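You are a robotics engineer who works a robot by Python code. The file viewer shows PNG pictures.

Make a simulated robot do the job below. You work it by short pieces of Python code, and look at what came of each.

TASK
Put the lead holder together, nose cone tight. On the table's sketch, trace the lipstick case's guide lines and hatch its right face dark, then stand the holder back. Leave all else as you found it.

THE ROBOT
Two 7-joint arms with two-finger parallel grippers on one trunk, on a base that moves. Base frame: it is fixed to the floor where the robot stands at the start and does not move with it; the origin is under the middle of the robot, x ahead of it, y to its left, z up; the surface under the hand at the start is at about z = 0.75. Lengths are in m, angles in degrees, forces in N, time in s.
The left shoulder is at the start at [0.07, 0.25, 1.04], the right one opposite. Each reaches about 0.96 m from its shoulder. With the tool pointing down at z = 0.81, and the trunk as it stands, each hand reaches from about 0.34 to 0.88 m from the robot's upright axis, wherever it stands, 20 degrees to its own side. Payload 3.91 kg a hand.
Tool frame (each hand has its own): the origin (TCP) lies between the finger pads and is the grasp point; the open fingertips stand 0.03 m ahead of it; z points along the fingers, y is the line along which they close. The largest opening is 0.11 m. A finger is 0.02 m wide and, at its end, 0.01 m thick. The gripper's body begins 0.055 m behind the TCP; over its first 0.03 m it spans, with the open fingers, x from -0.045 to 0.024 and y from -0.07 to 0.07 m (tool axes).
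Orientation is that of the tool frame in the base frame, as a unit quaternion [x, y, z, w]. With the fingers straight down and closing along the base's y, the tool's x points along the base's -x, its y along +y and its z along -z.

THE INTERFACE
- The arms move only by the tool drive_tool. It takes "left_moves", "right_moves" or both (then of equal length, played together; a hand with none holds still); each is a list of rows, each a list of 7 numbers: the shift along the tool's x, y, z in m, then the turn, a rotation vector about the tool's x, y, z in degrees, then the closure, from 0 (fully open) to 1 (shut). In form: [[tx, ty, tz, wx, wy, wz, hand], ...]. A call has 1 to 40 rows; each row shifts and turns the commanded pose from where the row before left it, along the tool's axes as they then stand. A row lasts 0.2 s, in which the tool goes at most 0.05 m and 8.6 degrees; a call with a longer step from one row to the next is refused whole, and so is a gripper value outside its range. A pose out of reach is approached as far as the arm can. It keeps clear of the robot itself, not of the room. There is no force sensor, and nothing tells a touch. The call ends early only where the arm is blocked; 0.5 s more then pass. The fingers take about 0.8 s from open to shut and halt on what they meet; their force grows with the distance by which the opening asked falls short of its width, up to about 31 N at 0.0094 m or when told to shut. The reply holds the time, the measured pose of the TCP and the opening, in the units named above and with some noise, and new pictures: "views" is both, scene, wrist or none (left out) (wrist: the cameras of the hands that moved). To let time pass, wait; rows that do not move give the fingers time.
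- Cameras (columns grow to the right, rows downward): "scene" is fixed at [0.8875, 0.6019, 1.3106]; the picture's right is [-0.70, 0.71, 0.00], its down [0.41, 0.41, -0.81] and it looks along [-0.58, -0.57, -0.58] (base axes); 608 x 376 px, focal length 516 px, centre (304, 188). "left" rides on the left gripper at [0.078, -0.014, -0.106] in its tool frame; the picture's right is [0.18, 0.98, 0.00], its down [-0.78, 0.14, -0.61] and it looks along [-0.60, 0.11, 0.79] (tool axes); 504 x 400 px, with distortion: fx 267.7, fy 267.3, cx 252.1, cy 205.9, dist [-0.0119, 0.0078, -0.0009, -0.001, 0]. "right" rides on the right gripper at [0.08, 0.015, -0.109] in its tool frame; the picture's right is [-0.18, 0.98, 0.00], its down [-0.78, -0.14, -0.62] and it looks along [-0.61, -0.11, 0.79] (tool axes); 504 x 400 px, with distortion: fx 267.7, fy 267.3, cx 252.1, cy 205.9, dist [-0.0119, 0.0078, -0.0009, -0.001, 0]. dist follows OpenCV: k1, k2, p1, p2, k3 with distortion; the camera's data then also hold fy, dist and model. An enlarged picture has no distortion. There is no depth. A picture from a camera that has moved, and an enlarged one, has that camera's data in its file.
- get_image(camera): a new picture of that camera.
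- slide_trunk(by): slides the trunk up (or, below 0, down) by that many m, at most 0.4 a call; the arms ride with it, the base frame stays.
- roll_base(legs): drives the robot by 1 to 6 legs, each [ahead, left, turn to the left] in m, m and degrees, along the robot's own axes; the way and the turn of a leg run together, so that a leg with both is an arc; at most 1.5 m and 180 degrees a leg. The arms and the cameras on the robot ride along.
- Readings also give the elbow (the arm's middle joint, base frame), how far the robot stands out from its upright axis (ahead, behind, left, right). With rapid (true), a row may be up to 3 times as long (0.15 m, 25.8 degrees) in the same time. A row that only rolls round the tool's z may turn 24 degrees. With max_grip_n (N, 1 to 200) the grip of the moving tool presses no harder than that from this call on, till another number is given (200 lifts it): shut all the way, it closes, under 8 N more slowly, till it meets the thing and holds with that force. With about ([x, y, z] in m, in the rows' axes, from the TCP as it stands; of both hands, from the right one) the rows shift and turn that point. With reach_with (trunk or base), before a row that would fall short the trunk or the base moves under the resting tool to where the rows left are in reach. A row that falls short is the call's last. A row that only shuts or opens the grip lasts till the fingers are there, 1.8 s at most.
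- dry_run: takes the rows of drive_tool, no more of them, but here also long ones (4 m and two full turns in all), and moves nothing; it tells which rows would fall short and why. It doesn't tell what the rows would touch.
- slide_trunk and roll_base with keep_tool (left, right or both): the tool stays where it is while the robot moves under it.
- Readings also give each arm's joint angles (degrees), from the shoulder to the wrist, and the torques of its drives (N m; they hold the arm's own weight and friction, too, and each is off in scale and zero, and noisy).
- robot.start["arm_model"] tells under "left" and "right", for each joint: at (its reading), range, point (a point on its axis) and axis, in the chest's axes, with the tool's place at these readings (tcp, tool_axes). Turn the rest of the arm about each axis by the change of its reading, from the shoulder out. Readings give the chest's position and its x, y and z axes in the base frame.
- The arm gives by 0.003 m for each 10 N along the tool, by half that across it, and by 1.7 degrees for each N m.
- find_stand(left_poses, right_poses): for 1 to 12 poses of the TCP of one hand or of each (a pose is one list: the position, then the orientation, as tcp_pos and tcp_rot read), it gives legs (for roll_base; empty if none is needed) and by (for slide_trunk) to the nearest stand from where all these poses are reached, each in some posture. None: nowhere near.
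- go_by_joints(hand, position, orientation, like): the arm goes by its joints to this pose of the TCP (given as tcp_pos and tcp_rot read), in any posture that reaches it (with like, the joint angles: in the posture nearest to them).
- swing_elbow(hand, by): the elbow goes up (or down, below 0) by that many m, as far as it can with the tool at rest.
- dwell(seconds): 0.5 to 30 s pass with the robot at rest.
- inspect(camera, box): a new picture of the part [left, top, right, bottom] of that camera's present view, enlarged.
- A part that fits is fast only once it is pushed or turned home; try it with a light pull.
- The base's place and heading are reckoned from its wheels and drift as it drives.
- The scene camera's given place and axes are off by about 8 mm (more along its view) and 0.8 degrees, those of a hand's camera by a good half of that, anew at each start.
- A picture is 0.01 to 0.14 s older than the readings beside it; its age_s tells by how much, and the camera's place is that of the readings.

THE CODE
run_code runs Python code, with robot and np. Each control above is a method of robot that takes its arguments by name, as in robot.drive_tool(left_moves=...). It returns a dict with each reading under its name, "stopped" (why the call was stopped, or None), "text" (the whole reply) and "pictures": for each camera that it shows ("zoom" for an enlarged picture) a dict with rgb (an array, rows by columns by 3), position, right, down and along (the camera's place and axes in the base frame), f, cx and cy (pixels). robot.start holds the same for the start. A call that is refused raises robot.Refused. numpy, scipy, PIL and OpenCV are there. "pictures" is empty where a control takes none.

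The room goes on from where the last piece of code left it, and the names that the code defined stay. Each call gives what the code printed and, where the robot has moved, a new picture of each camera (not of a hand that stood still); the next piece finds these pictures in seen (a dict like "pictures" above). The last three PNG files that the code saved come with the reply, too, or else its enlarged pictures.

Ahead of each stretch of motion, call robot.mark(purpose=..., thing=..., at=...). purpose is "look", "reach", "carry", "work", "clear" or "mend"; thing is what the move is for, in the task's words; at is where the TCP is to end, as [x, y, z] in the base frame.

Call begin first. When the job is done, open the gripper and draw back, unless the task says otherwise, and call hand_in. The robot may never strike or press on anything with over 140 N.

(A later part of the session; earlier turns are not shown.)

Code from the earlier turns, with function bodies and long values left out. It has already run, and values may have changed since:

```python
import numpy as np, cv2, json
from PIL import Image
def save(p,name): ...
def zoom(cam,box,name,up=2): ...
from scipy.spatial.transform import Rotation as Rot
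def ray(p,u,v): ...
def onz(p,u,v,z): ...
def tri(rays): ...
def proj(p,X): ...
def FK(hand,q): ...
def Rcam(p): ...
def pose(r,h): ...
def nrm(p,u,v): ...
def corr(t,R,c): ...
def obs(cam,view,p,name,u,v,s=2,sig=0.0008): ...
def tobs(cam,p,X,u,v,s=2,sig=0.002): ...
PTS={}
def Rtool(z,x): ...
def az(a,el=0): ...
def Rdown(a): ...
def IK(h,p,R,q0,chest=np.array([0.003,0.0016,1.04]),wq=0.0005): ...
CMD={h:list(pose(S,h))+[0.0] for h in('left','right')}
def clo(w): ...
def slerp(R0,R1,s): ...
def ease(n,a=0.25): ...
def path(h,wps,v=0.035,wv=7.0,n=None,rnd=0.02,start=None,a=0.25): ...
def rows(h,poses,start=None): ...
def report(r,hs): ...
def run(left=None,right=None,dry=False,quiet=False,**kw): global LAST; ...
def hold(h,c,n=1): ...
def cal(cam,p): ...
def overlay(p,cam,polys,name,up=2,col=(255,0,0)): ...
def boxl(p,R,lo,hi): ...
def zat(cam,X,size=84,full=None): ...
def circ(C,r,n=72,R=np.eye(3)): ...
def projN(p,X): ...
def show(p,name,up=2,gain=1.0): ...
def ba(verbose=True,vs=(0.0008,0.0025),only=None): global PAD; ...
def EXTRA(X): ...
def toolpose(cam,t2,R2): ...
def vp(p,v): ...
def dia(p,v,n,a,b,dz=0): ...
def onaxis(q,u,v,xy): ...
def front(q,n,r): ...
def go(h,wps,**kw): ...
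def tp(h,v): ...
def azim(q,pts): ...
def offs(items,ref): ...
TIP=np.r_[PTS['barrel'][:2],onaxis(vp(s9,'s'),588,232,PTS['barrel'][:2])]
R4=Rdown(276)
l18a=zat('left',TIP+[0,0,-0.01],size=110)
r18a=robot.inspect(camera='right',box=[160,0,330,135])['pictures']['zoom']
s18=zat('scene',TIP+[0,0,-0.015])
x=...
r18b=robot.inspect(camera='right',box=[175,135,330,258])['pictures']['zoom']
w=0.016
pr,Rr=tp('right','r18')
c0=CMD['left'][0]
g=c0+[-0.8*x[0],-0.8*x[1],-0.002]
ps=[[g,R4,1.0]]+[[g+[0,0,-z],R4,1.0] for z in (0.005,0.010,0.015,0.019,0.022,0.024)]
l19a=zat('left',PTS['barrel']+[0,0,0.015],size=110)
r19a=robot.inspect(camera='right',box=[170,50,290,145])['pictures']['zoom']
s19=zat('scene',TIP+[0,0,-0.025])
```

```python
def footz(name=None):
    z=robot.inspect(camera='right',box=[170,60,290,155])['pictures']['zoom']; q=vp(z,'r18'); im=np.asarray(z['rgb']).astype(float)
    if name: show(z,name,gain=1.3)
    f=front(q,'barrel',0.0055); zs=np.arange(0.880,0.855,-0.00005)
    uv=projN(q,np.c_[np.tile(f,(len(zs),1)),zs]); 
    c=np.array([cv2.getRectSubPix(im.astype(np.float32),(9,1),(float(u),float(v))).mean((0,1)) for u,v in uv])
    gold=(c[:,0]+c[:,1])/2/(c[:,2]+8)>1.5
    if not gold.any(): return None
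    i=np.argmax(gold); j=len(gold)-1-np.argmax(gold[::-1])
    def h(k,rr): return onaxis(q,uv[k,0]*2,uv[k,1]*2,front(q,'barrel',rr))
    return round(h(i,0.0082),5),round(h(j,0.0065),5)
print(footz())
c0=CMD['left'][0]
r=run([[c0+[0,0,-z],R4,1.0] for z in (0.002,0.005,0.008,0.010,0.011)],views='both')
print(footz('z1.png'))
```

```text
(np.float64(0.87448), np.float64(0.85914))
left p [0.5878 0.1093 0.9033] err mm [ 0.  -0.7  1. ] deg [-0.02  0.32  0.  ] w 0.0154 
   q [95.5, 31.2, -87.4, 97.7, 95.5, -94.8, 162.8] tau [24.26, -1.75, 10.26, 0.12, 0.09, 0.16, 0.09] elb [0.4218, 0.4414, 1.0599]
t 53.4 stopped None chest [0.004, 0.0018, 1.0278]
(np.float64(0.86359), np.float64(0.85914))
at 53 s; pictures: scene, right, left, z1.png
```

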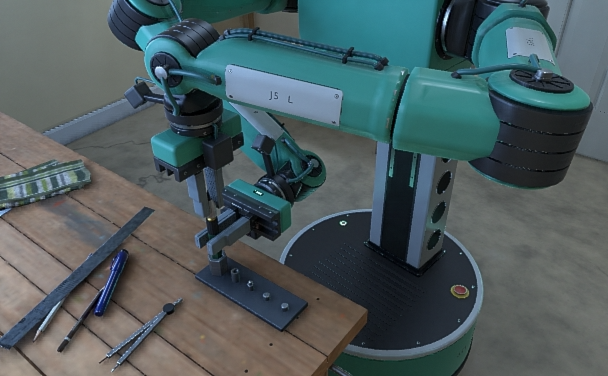

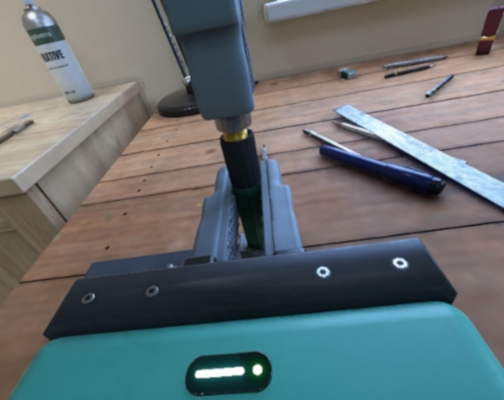

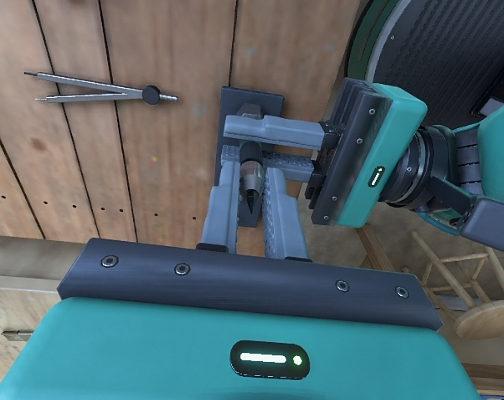

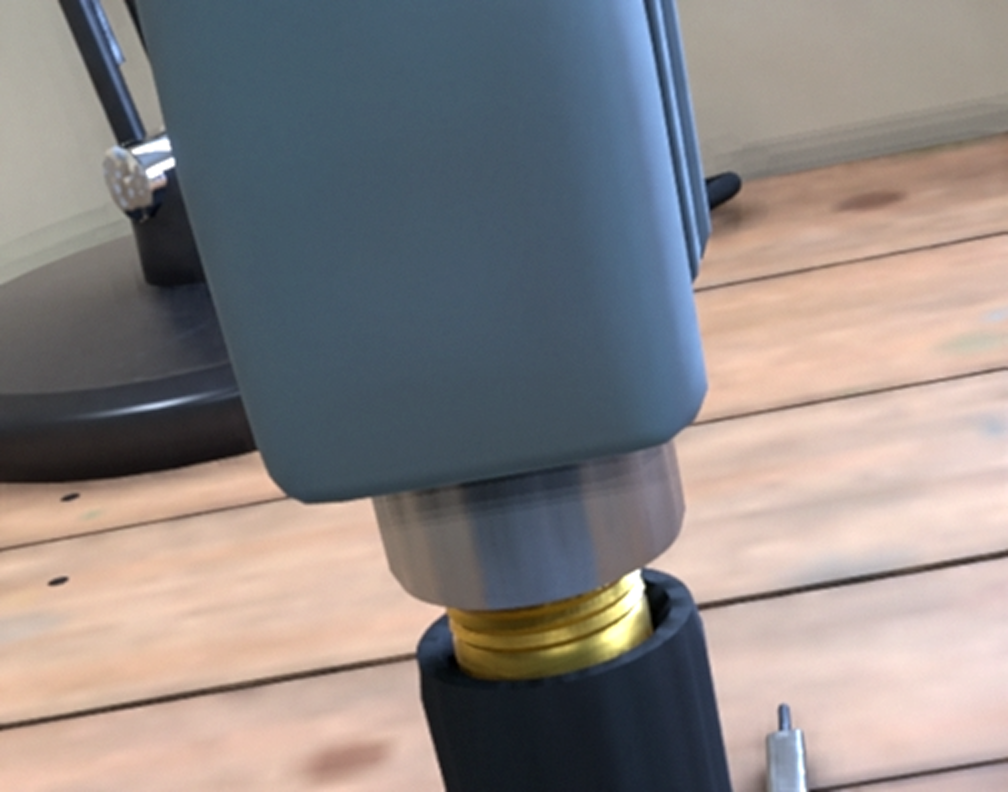

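```python
robot.mark(purpose='work',thing='screw the nose cone tight',at=[0.588,0.11,0.899])
c0=CMD['left'][0]
r=run([[c0+[0,0,-z],R4,1.0] for z in (0.0015,0.003)])
print(footz())
AZ=276.
def twist(deg,dz=0,step=20,c=1.0):
    global AZ
    n=int(np.ceil(abs(deg)/step)); c0=CMD['left'][0]; out=[]
    if dz==0:
        for k in range(1,n+1): out.append([c0,Rdown(AZ-deg*k/n),c])
    else:
        n=int(np.ceil(abs(deg)/8.4))
        for k in range(1,n+1): out.append([c0+[0,0,-dz*k/n],Rdown(AZ-deg*k/n),c])
    AZ-=deg; return out
r=run(twist(90,step=18))
print(footz('z1.png'))
```

```text
left p [0.5881 0.1104 0.9012] err mm [0.3 0.4 1.9] deg [-0.02  0.32 -0.09] w 0.0151 
   q [95.4, 31.2, -87.5, 97.7, 95.4, -94.7, 162.7] tau [22.66, -1.49, 9.95, -0.86, -0.05, 0.2, -0.11] elb [0.4194, 0.4401, 1.0631]
t 53.9 stopped None chest [0.004, 0.0018, 1.0278]
(np.float64(0.86168), np.float64(0.85914))
left p [0.5882 0.1107 0.9009] err mm [0.4 0.7 1.6] deg [-0.01  0.23 -0.27] w 0.015 
   q [94.4, 31.1, -85.5, 97.6, 94.6, -96.3, 72.7] tau [22.61, -1.8, 9.97, -0.51, -0.23, 0.68, 0.03] elb [0.4209, 0.4393, 1.0554]
t 55.6 stopped None chest [0.0037, -0.0003, 1.0247]
(np.float64(0.86144), np.float64(0.85914))
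at 56 s; pictures: scene, right, left, z1.png
```

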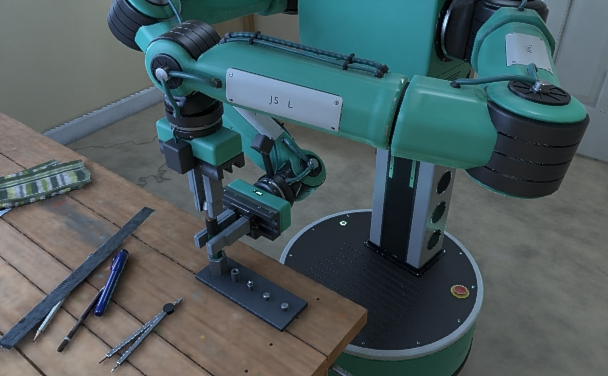

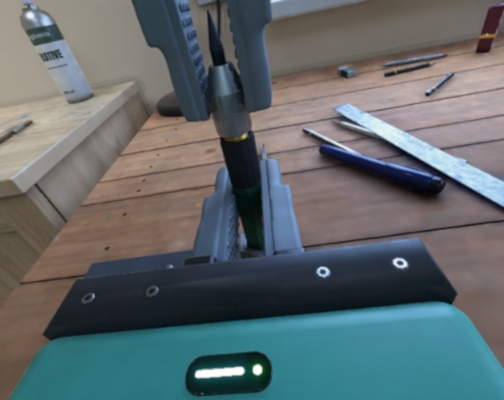

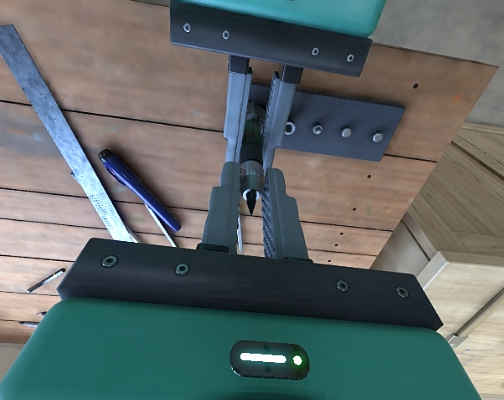

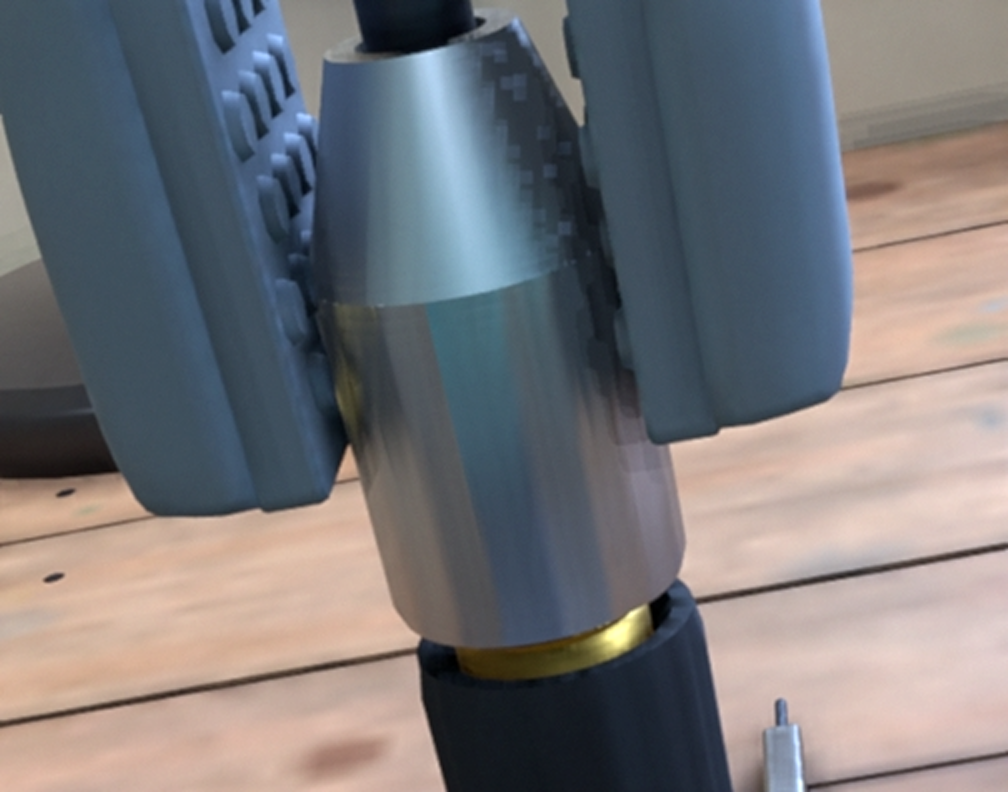

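```python
def twist2(deg,dz,step=21):
    c0=CMD['left'][0]+[0,0,-dz]; first=[[c0,Rdown(AZ-8),1.0]]
    n=int(np.ceil((deg-8)/step)); out=first+[[c0,Rdown(AZ-8-(deg-8)*k/n),1.0] for k in range(1,n+1)]
    return out
ps=twist2(232,0.0008); AZ-=232
r=run(ps); report(r,['right'])
print(footz('z1.png'))
```

```text
left p [0.5867 0.1107 0.9004] err mm [-1.1  0.7  1.9] deg [ 0.15  0.06 -0.16] w 0.015 
   q [89.1, 30.8, -80.3, 98.1, 90.3, -99.4, -158.9] tau [21.95, -0.71, 9.66, 0.8, 0.16, 0.33, -0.01] elb [0.4206, 0.4385, 1.0344]
t 58.4 stopped None chest [0.0044, 0.0013, 1.034]
right p [0.579  0.1094 0.8223] err mm [-1.1 -1.1  0.1] deg [ 0.08  0.   -0.11] w 0.0139 
   q [95.2, -6.5, -128.5, 103.6, 3.7, -100.1, -50.0] tau [21.06, -1.31, 7.74, -2.94, -0.92, -0.39, -0.13] elb [0.4661, -0.1898, 1.0606]
t 58.4 stopped None chest [0.0044, 0.0013, 1.034]
(np.float64(0.86071), np.float64(0.85914))
at 58 s; pictures: scene, right, left, z1.png
```

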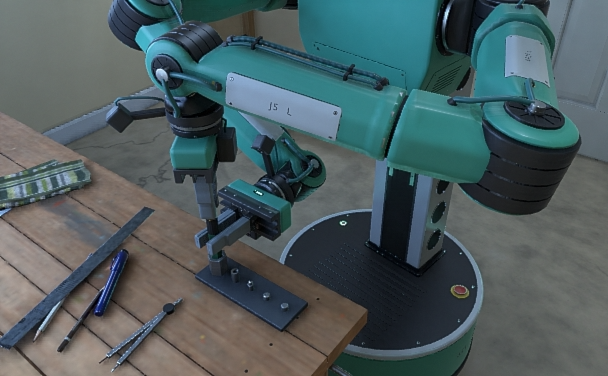

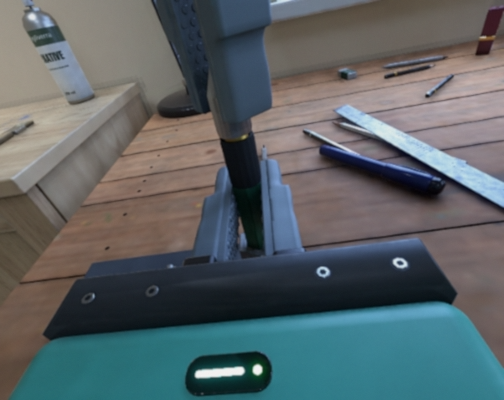

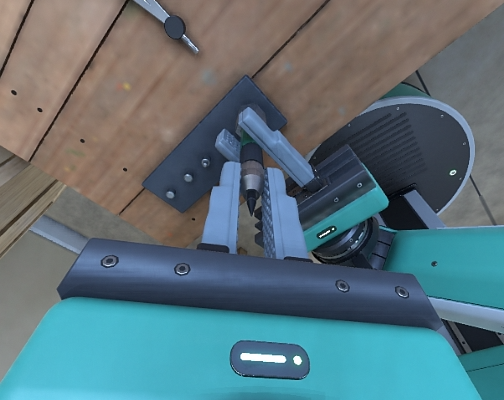

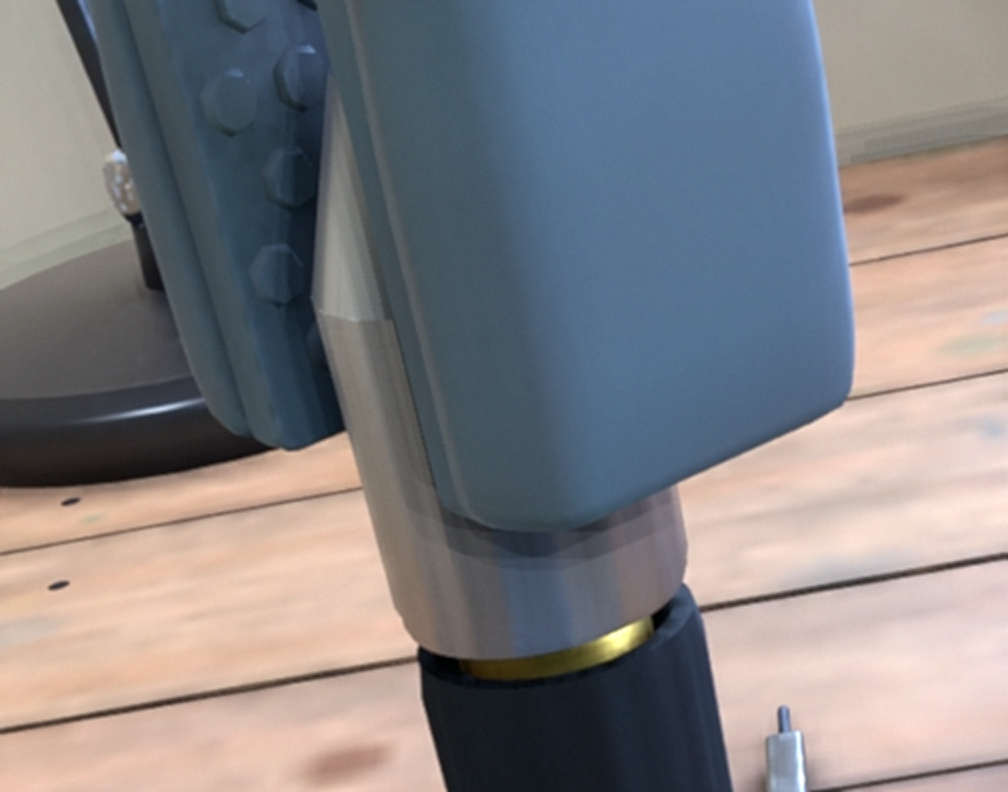

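```python
cw=clo(0.026); c0=CMD['left'][0]; c1=c0+[0,0,-0.0015]
ps=[[c0,Rdown(AZ),cw]]+[[c0,Rdown(AZ+322*k/14),cw] for k in range(1,15)]; AZ+=322
ps+=[[c1,Rdown(AZ),cw],[c1,Rdown(AZ),1.0]]
r=run(ps,quiet=True)
ps=twist2(180,0.0008); AZ-=180
r=run(ps); report(r,['right'])
print(footz('z1.png'))
```

```text
left p [0.5876 0.1115 0.8972] err mm [-0.2  1.5  1. ] deg [-0.17  0.15  0.32] w 0.015 
   q [89.5, 31.0, -80.8, 98.1, 90.8, -98.9, -16.5] tau [22.65, -1.99, 10.65, 0.97, 0.41, 0.68, -0.05] elb [0.4243, 0.4421, 1.0299]
t 65.2 stopped None chest [0.0052, 0.0007, 1.0317]
right p [0.5791 0.1093 0.8223] err mm [-1.  -1.2  0.1] deg [-0.   -0.   -0.19] w 0.0139 
   q [95.5, -6.4, -128.3, 103.8, 3.9, -100.1, -50.2] tau [22.04, -1.55, 8.69, -2.31, -0.93, -0.23, -0.16] elb [0.463, -0.1899, 1.0589]
t 65.2 stopped None chest [0.0052, 0.0007, 1.0317]
(np.float64(0.86022), np.float64(0.85914))
at 65 s; pictures: scene, right, left, z1.png
```

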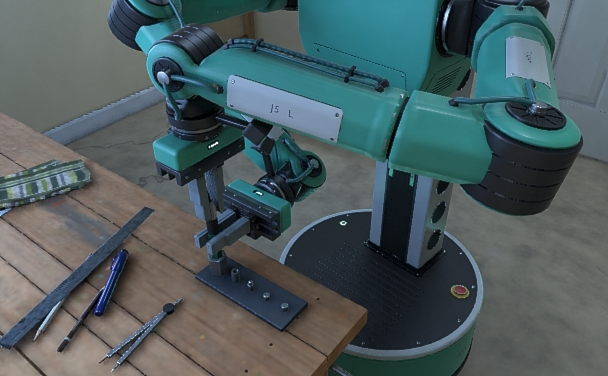

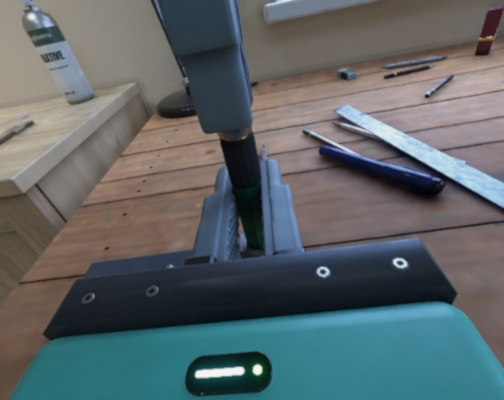

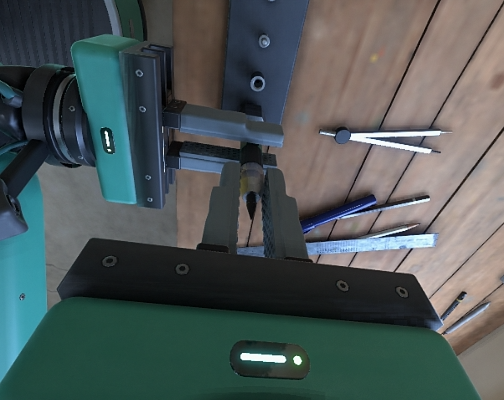

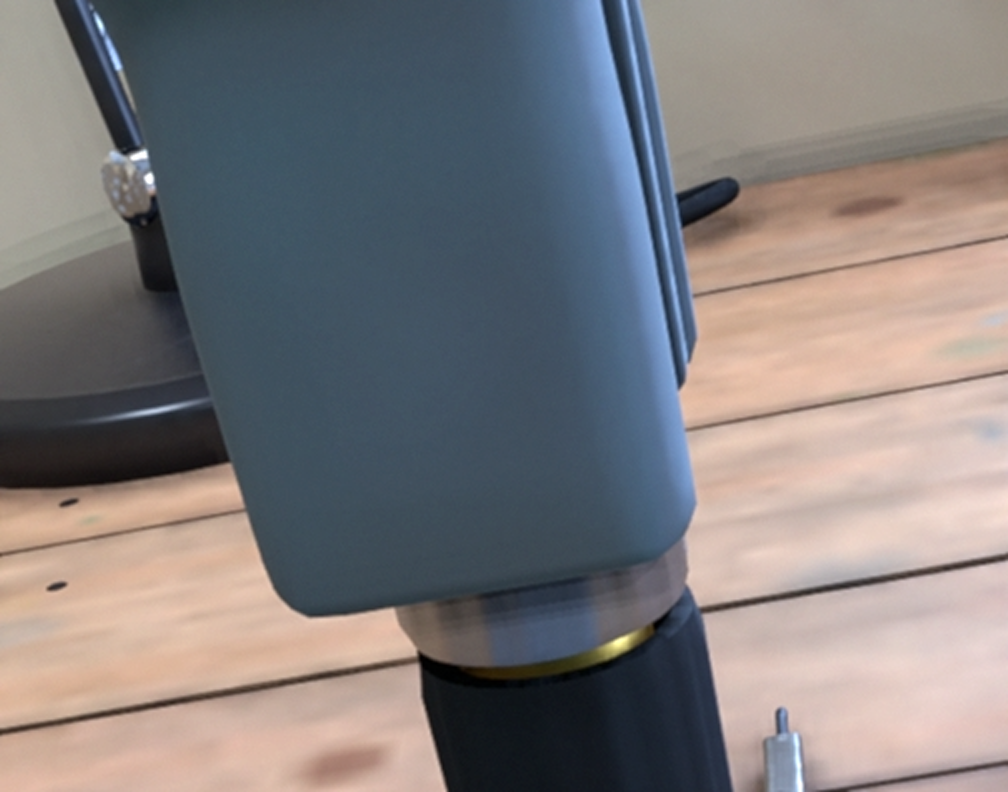

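```python
ps=twist2(142,0.0005); AZ-=142
r=run(ps); report(r,['right'])
print(footz('z1.png'))
```

```text
left p [0.588  0.1103 0.8972] err mm [0.2 0.3 1.5] deg [0.26 0.02 0.2 ] w 0.015 
   q [88.5, 30.8, -79.9, 98.2, 89.8, -99.5, -158.7] tau [22.88, -1.74, 9.54, 1.49, 0.28, 0.29, 0.01] elb [0.4232, 0.4405, 1.0294]
t 67.3 stopped None chest [0.0044, 0.0008, 1.0353]
right p [0.579  0.1096 0.8223] err mm [-1.1 -0.9  0.1] deg [ 0.   -0.   -0.03] w 0.0139 
   q [95.3, -6.5, -128.5, 103.6, 3.7, -100.2, -50.1] tau [20.88, -0.65, 8.19, -2.93, -0.76, -0.44, -0.13] elb [0.4651, -0.1911, 1.06]
t 67.3 stopped None chest [0.0044, 0.0008, 1.0353]
None
at 67 s; pictures: scene, right, left, z1.png
```

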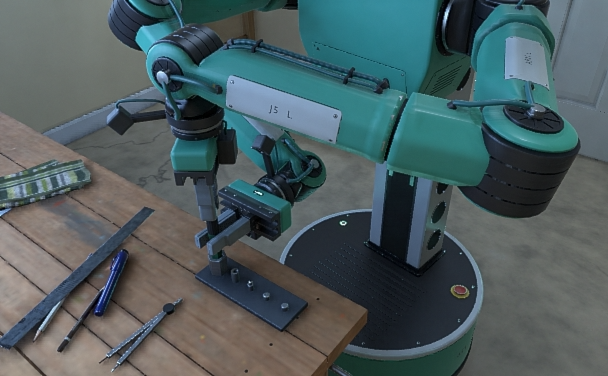

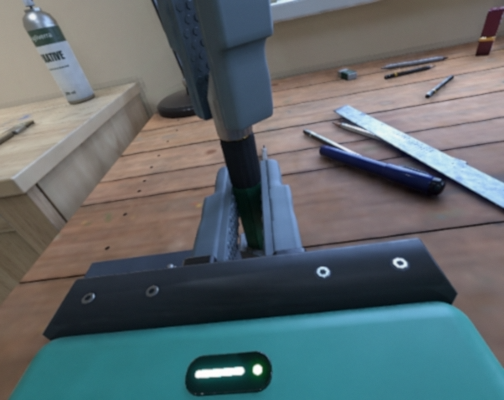

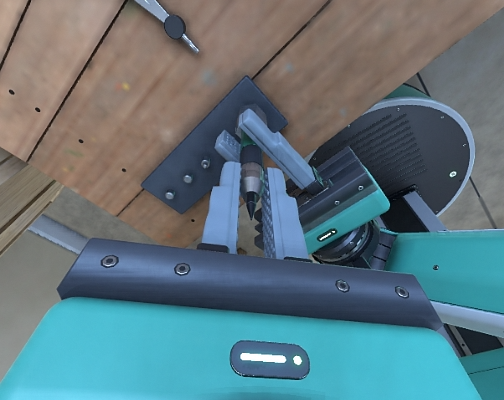

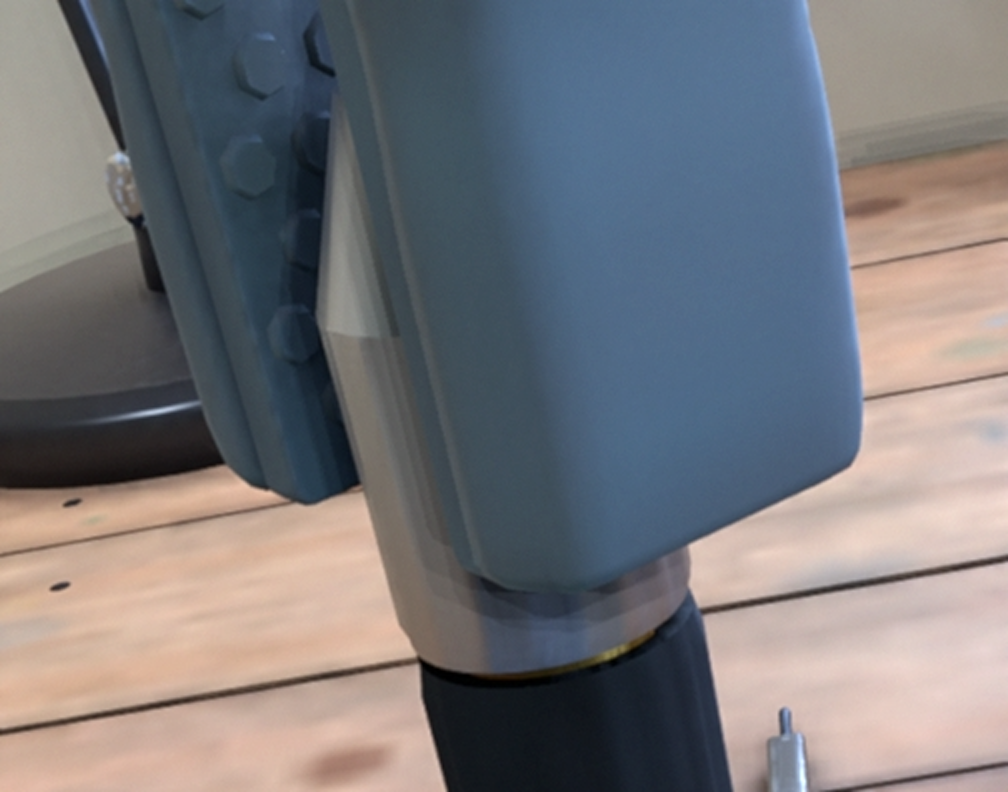

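```python
c0=CMD['left'][0]; c1=c0+[0,0,0.0003]
ps=[[c0,Rdown(AZ),cw]]+[[c0,Rdown(AZ+322*k/14),cw] for k in range(1,15)]; AZ+=322
ps+=[[c1,Rdown(AZ),cw],[c1,Rdown(AZ),1.0]]
r=run(ps,quiet=True); print('grip',r['left_joint torques'][6],r['left_gripper_width'])
def yawerr(r,h): return np.degrees(Rot.from_matrix(pose(r,h)[1]@CMD[h][1].T).as_rotvec())[2]
for d in (60,45,45,45,45):
    ps=twist2(d,0.0002,step=19); AZ-=d
    r=run(ps,quiet=True); t7=r['left_joint torques'][6]
    print(AZ,'tau7',t7,'yaw err',yawerr(r,'left').round(2),yawerr(r,'right').round(2),'w',r['left_gripper_width'],r['right_gripper_width'],r['right_joint torques'])
    if t7<-0.2 or yawerr(r,'left')>0.6: break
footz('z1.png')
```

```text
grip 0.03 0.0153
216.0 tau7 -0.01 yaw err 0.11 -0.27 w 0.0151 0.0139 [20.64, -0.42, 8.69, -2.36, -0.94, -0.36, -0.19]
171.0 tau7 0.06 yaw err 0.28 -0.27 w 0.0151 0.0139 [21.71, -1.6, 7.69, -2.51, -1.07, -0.16, -0.08]
126.0 tau7 0.02 yaw err 0.1 -0.19 w 0.0151 0.0139 [21.26, -1.5, 8.74, -2.36, -0.88, -0.19, -0.24]
81.0 tau7 -0.04 yaw err 0.24 -0.19 w 0.0151 0.0139 [21.09, -2.05, 8.22, -2.57, -1.03, -0.18, -0.16]
36.0 tau7 -0.09 yaw err 0.47 -0.03 w 0.0151 0.0139 [21.46, -0.26, 8.58, -2.5, -1.05, -0.19, -0.12]
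at 77 s; pictures: scene, right, left, z1.png
```

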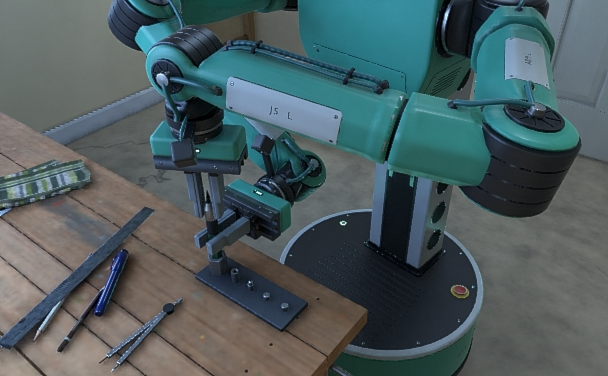

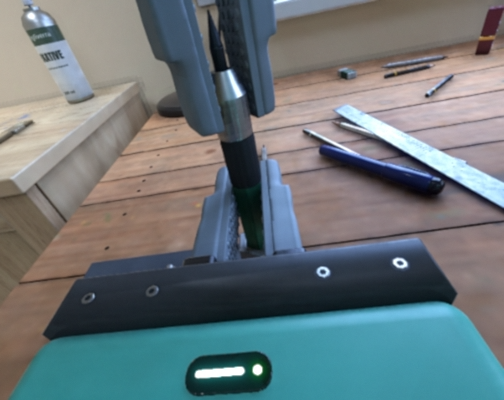

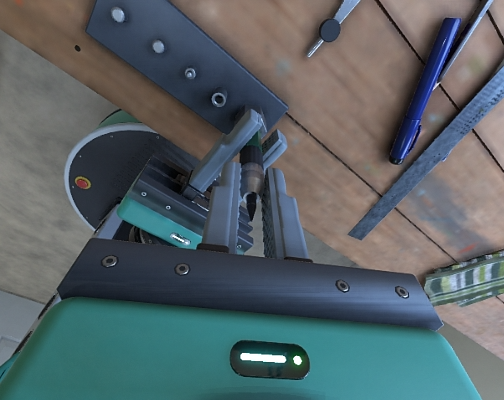

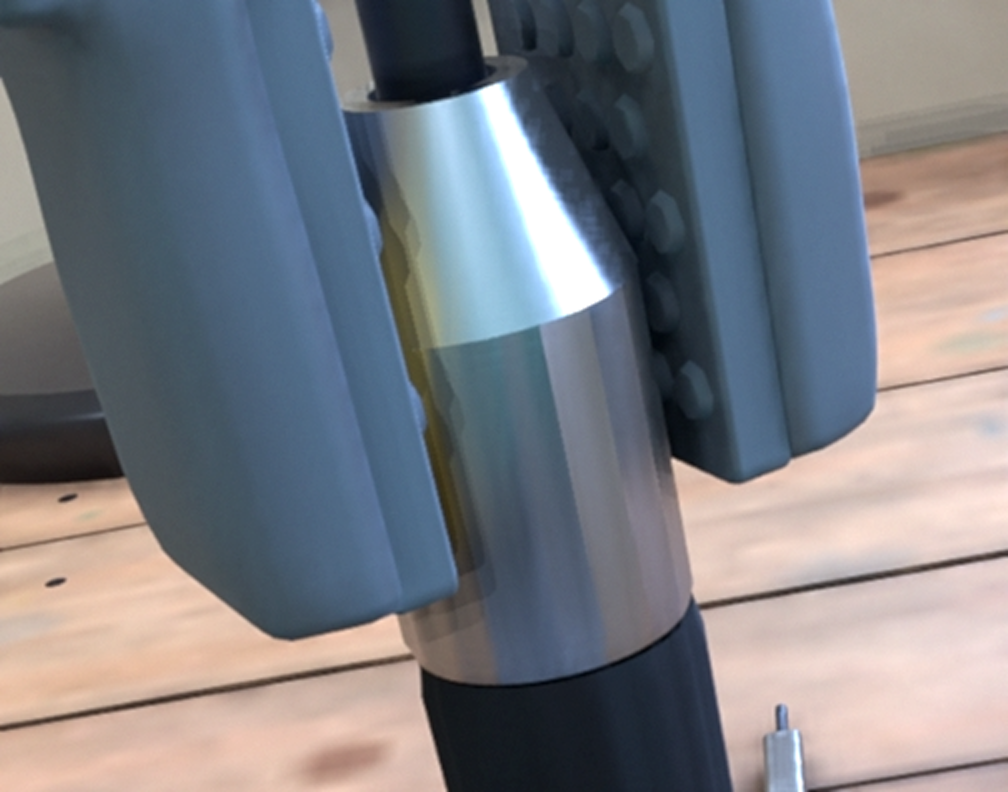

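```python
for d in (20,20,20):
    ps=twist(d,step=10)
    r=run(ps,quiet=True); t7=r['left_joint torques'][6]
    print(AZ,'tau7',t7,'yaw err',yawerr(r,'left').round(2),yawerr(r,'right').round(2),'w',r['left_gripper_width'],r['right_gripper_width'],r['right_joint torques'],r['left_joint angles'][6])
    if t7<-0.25 or yawerr(r,'left')>0.8: break
footz('z1.png')
l20=robot.inspect(camera='left',box=[205,130,305,230])['pictures']['zoom']; show(l20,'z2.png',gain=1.4)
```

```text
16.0 tau7 -0.07 yaw err 0.1 -0.11 w 0.0151 0.0139 [20.85, -1.52, 8.82, -2.5, -1.01, -0.29, -0.1] -96.7
-4.0 tau7 0.03 yaw err 0.1 -0.03 w 0.0151 0.0139 [21.48, -1.06, 8.72, -2.65, -0.81, -0.27, -0.05] -116.7
-24.0 tau7 -0.04 yaw err 0.1 -0.27 w 0.0151 0.0139 [22.01, -1.02, 8.27, -2.07, -0.64, 0.07, -0.08] -136.7
at 79 s; pictures: scene, right, left, z1.png, z2.png
```

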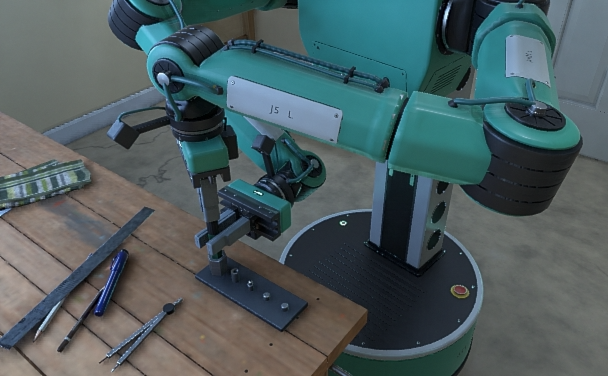

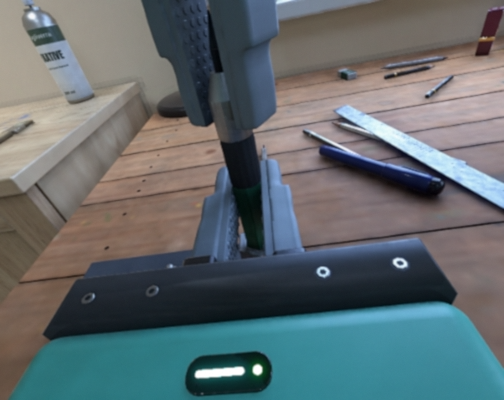

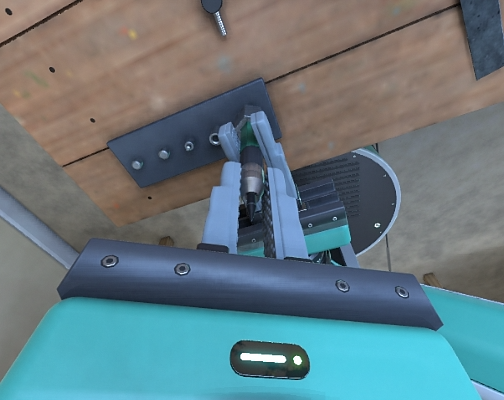

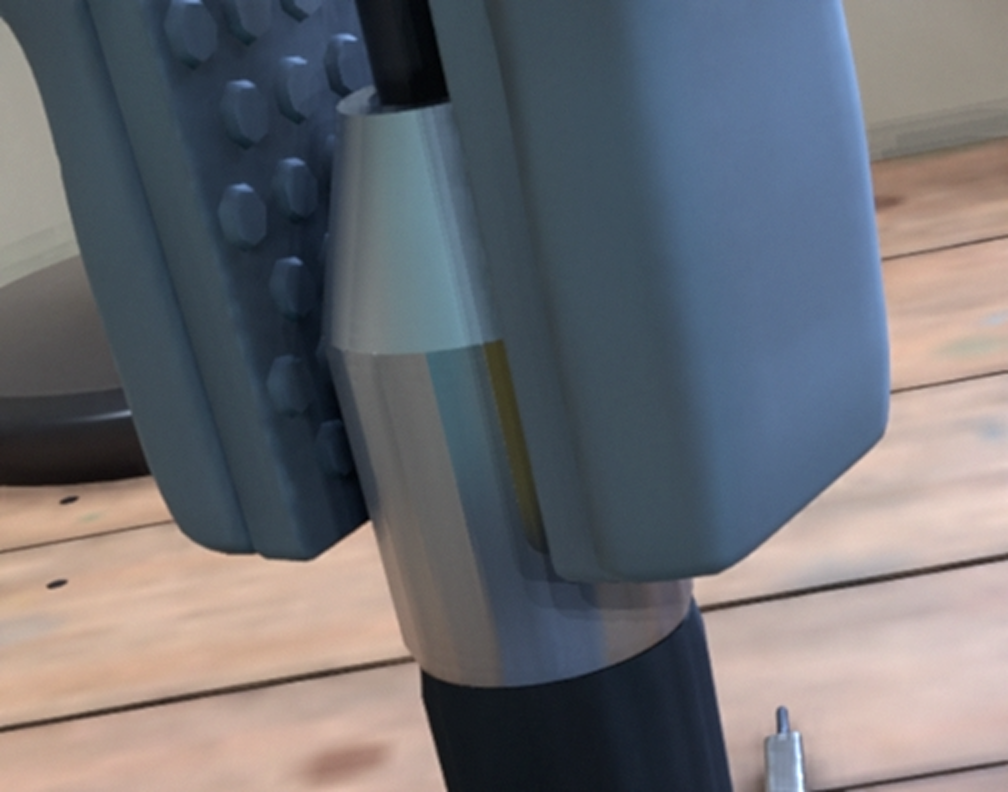

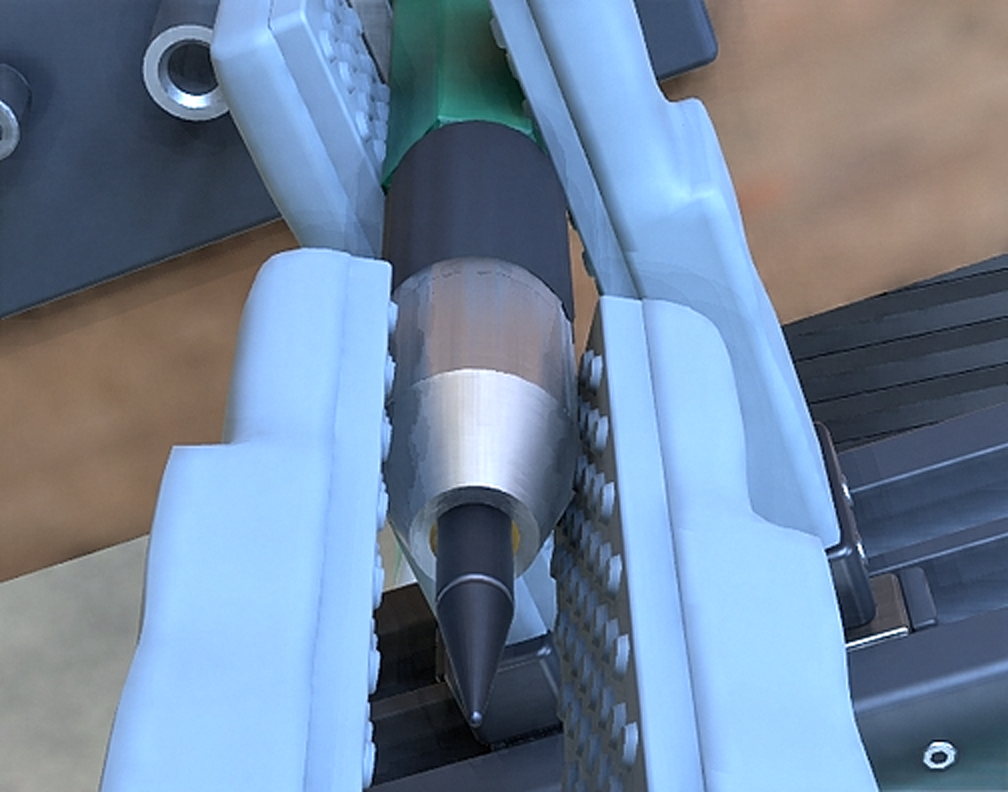

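```python
def st(r): print(AZ,'tau7',r['left_joint torques'][6],'yaw err',yawerr(r,'left').round(2),yawerr(r,'right').round(2),'w',r['left_gripper_width'],r['right_gripper_width'],r['right_joint torques'],r['left_joint angles'][6])
r=run(twist(28,step=14),quiet=True); st(r)
footz('z1.png')
```

```text
-52.0 tau7 -0.03 yaw err 0.05 -0.27 w 0.0151 0.0139 [21.47, -1.02, 8.84, -1.81, -0.56, -0.38, -0.17] -164.7
at 80 s; pictures: scene, right, left, z1.png
```

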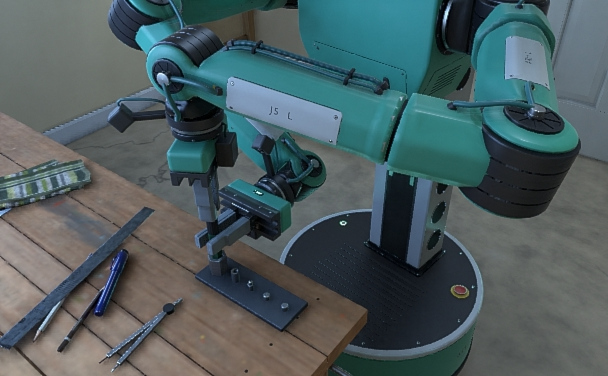

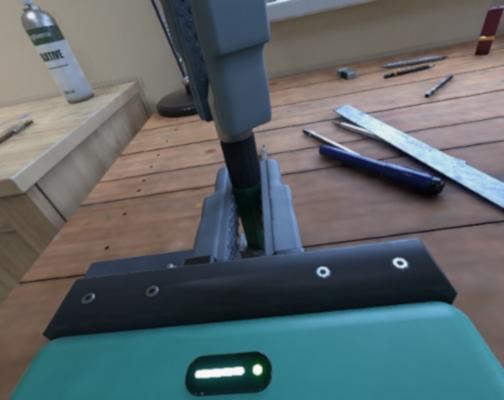

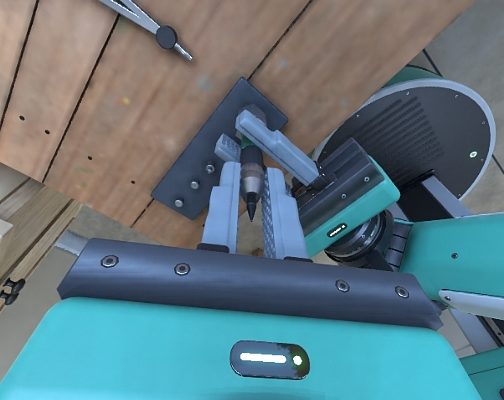

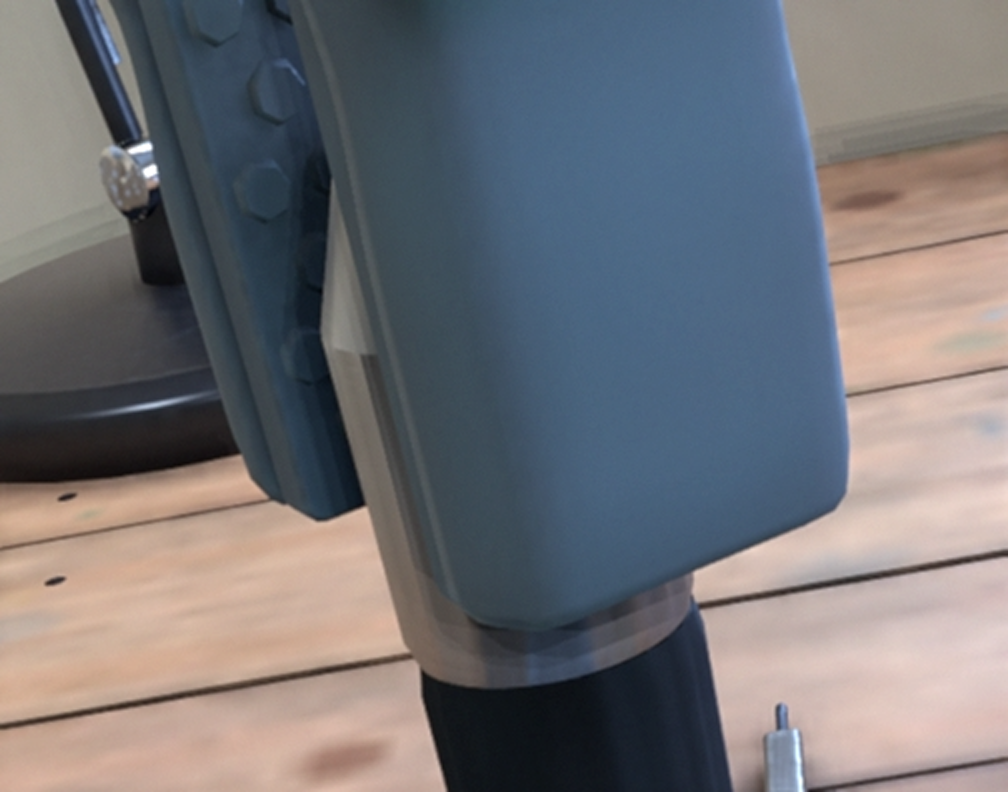

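```python
c0=CMD['left'][0]; c1=c0+[0,0,0.0005]
ps=[[c0,Rdown(AZ),cw]]+[[c0,Rdown(AZ+328*k/14),cw] for k in range(1,15)]; AZ+=328
ps+=[[c1,Rdown(AZ),cw],[c1,Rdown(AZ),1.0]]
r=run(ps,quiet=True); st(r)
SH=[]
def shot():
    z=robot.inspect(camera='right',box=[190,95,280,166])['pictures']['zoom']; SH.append((AZ,z))
shot()
for d in (30,30,30,30):
    r=run(twist(d,step=15),quiet=True); st(r); shot()
    if r['left_joint torques'][6]<-0.22 or yawerr(r,'left')>0.7: break
footz('z1.png')
```

```text
276.0 tau7 -0.05 yaw err 0.32 0.05 w 0.0155 0.0139 [21.32, 0.45, 7.89, -2.56, -0.62, -0.51, -0.01] 163.6
246.0 tau7 -0.18 yaw err 0.33 -0.19 w 0.0148 0.0139 [21.64, -0.26, 8.05, -1.74, -0.59, -0.24, -0.09] 133.5
216.0 tau7 -0.11 yaw err 0.36 -0.35 w 0.0148 0.0139 [20.34, 0.26, 7.87, -2.36, -0.92, -0.26, -0.05] 103.7
186.0 tau7 -0.16 yaw err 0.42 -0.35 w 0.0148 0.0139 [21.28, -2.16, 8.02, -2.23, -0.84, -0.14, -0.14] 73.5
156.0 tau7 -0.28 yaw err 0.57 -0.43 w 0.0148 0.0139 [20.7, -0.91, 8.26, -1.83, -1.05, 0.05, -0.2] 43.8
at 88 s; pictures: scene, right, left, z1.png
```

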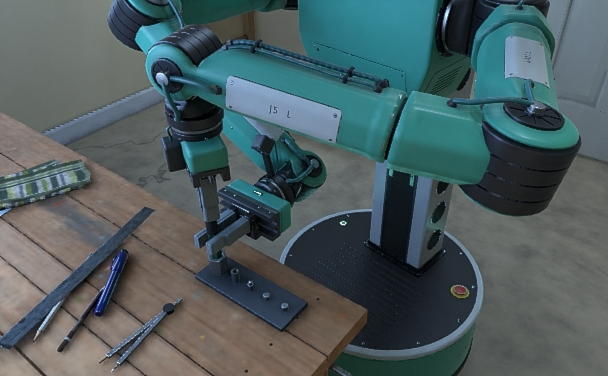

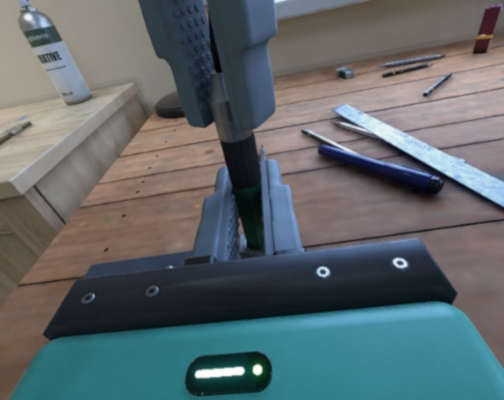

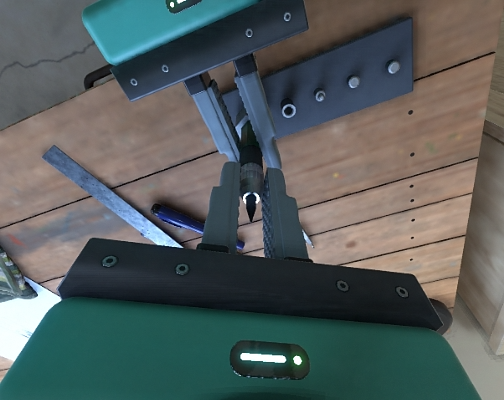

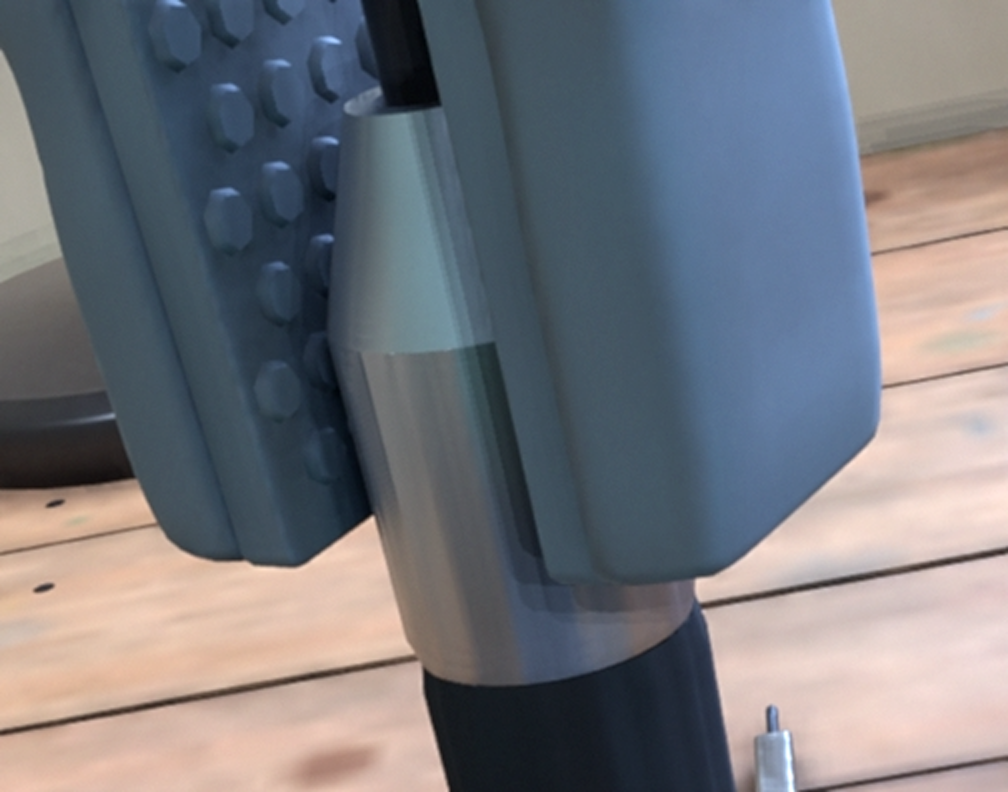

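```python
ims=[np.clip(np.asarray(z['rgb']).astype(float)*1.5,0,255).astype(np.uint8)[60:330,130:430] for a,z in SH]
Image.fromarray(cv2.resize(np.hstack(ims),None,fx=1.3,fy=1.3,interpolation=cv2.INTER_CUBIC)).save('z1.png')
zA=robot.inspect(camera='right',box=[196,75,280,142])['pictures']['zoom']; show(zA,'z2.png',gain=1.6)
lA=robot.inspect(camera='left',box=[212,150,296,217])['pictures']['zoom']; show(lA,'z3.png',gain=1.6)
```

```text
at 88 s; pictures: z1.png, z2.png, z3.png
```

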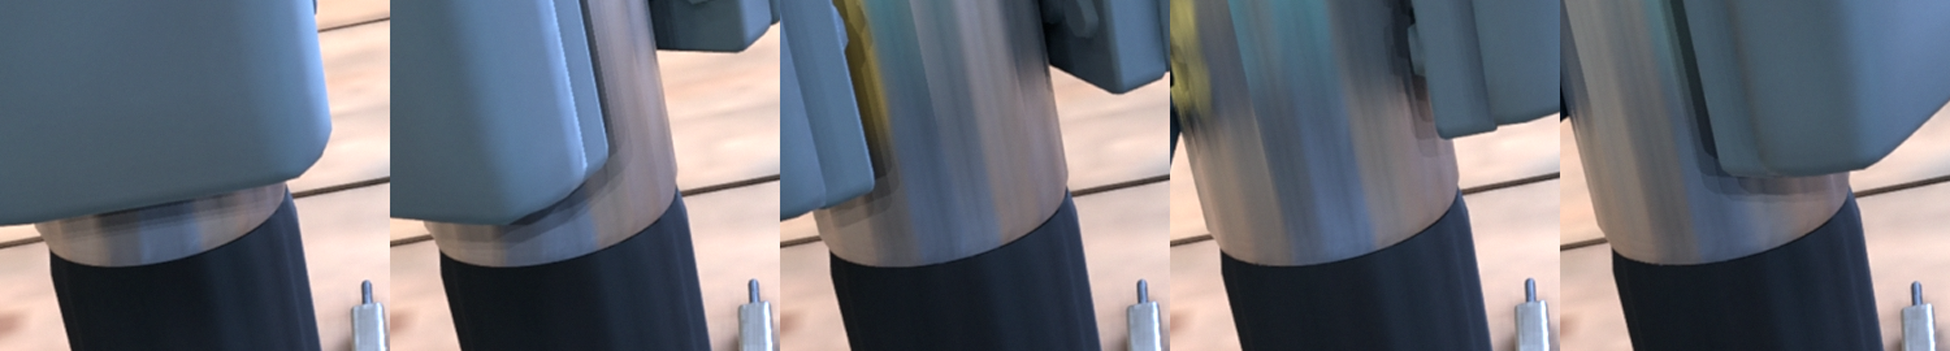

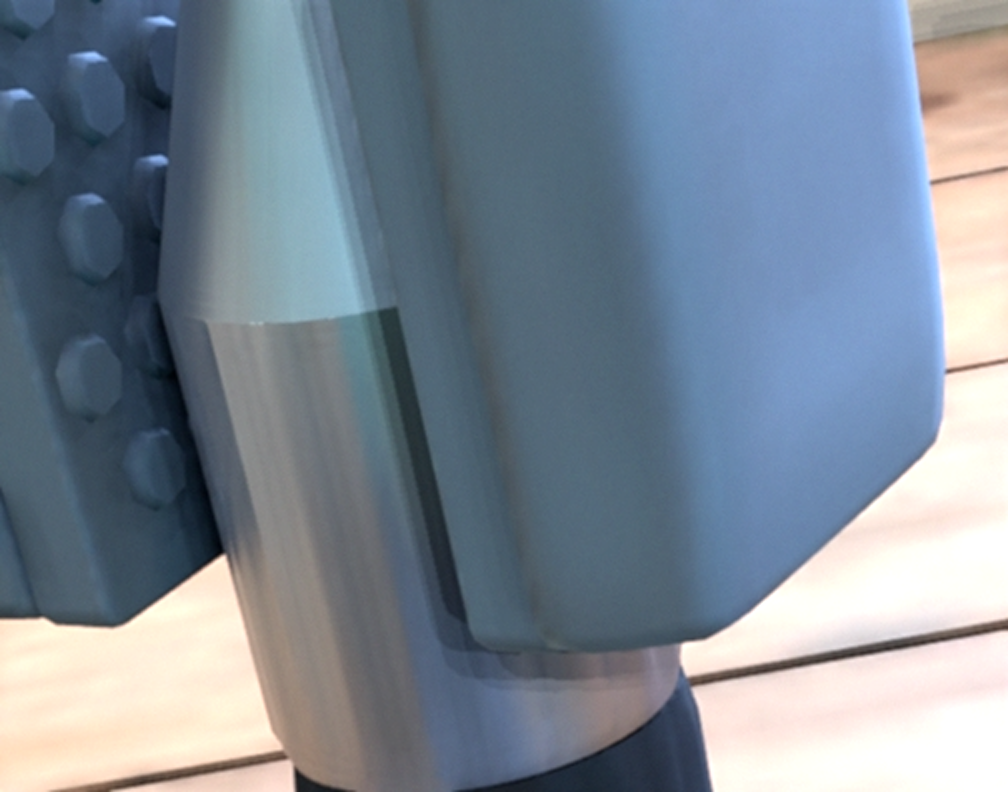

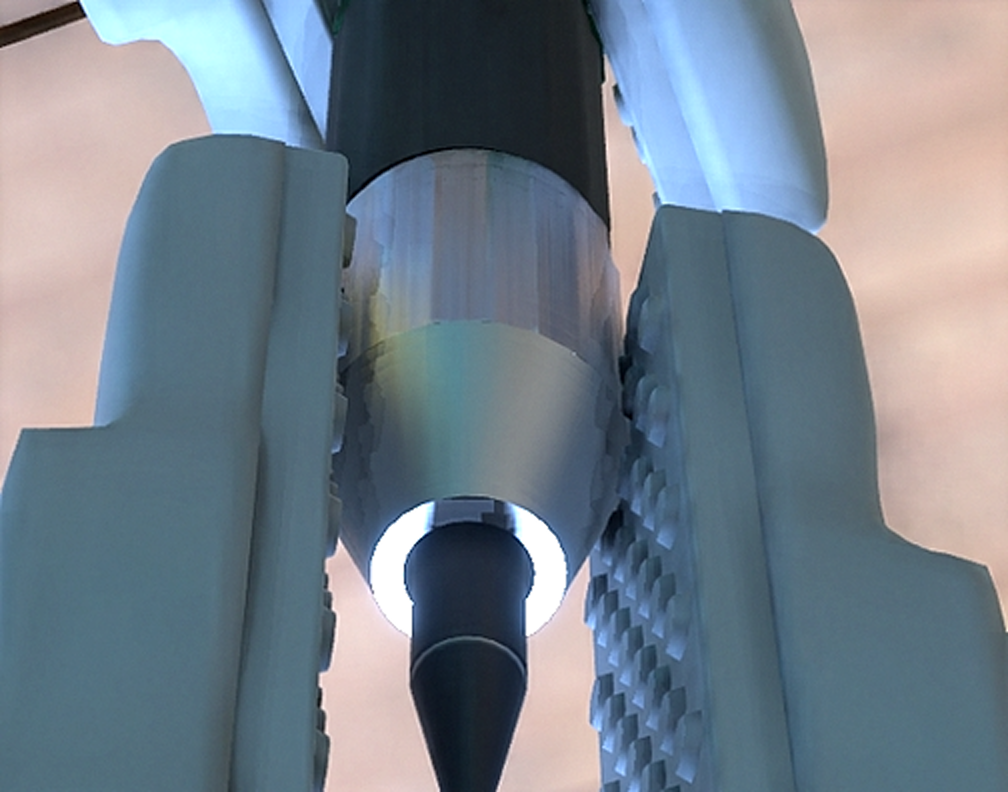

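```python
r=run(twist(6,step=6),quiet=True); st(r)
zB=robot.inspect(camera='right',box=[196,75,280,142])['pictures']['zoom']
lB=robot.inspect(camera='left',box=[212,150,296,217])['pictures']['zoom']
def enh(z,b):
    g=cv2.cvtColor(np.asarray(z['rgb']).astype(np.uint8),cv2.COLOR_RGB2GRAY)[b[1]:b[3],b[0]:b[2]].astype(np.float32)
    g=cv2.GaussianBlur(g,(0,0),0.7)-cv2.GaussianBlur(g,(0,0),5)
    return cv2.resize(np.clip(128+g*14,0,255).astype(np.uint8),None,fx=4,fy=4,interpolation=cv2.INTER_CUBIC)
Image.fromarray(np.vstack([enh(lA,(150,60,330,190)),enh(lB,(150,60,330,190))])).save('z1.png')
Image.fromarray(np.hstack([enh(zA,(90,140,260,396)),enh(zB,(90,140,260,396))])).save('z2.png')
```

```text
150.0 tau7 -0.26 yaw err 0.45 -0.51 w 0.0148 0.0139 [20.28, -1.94, 8.77, -1.76, -1.07, 0.16, -0.2] 37.6
at 89 s; pictures: scene, right, left, z1.png, z2.png
```

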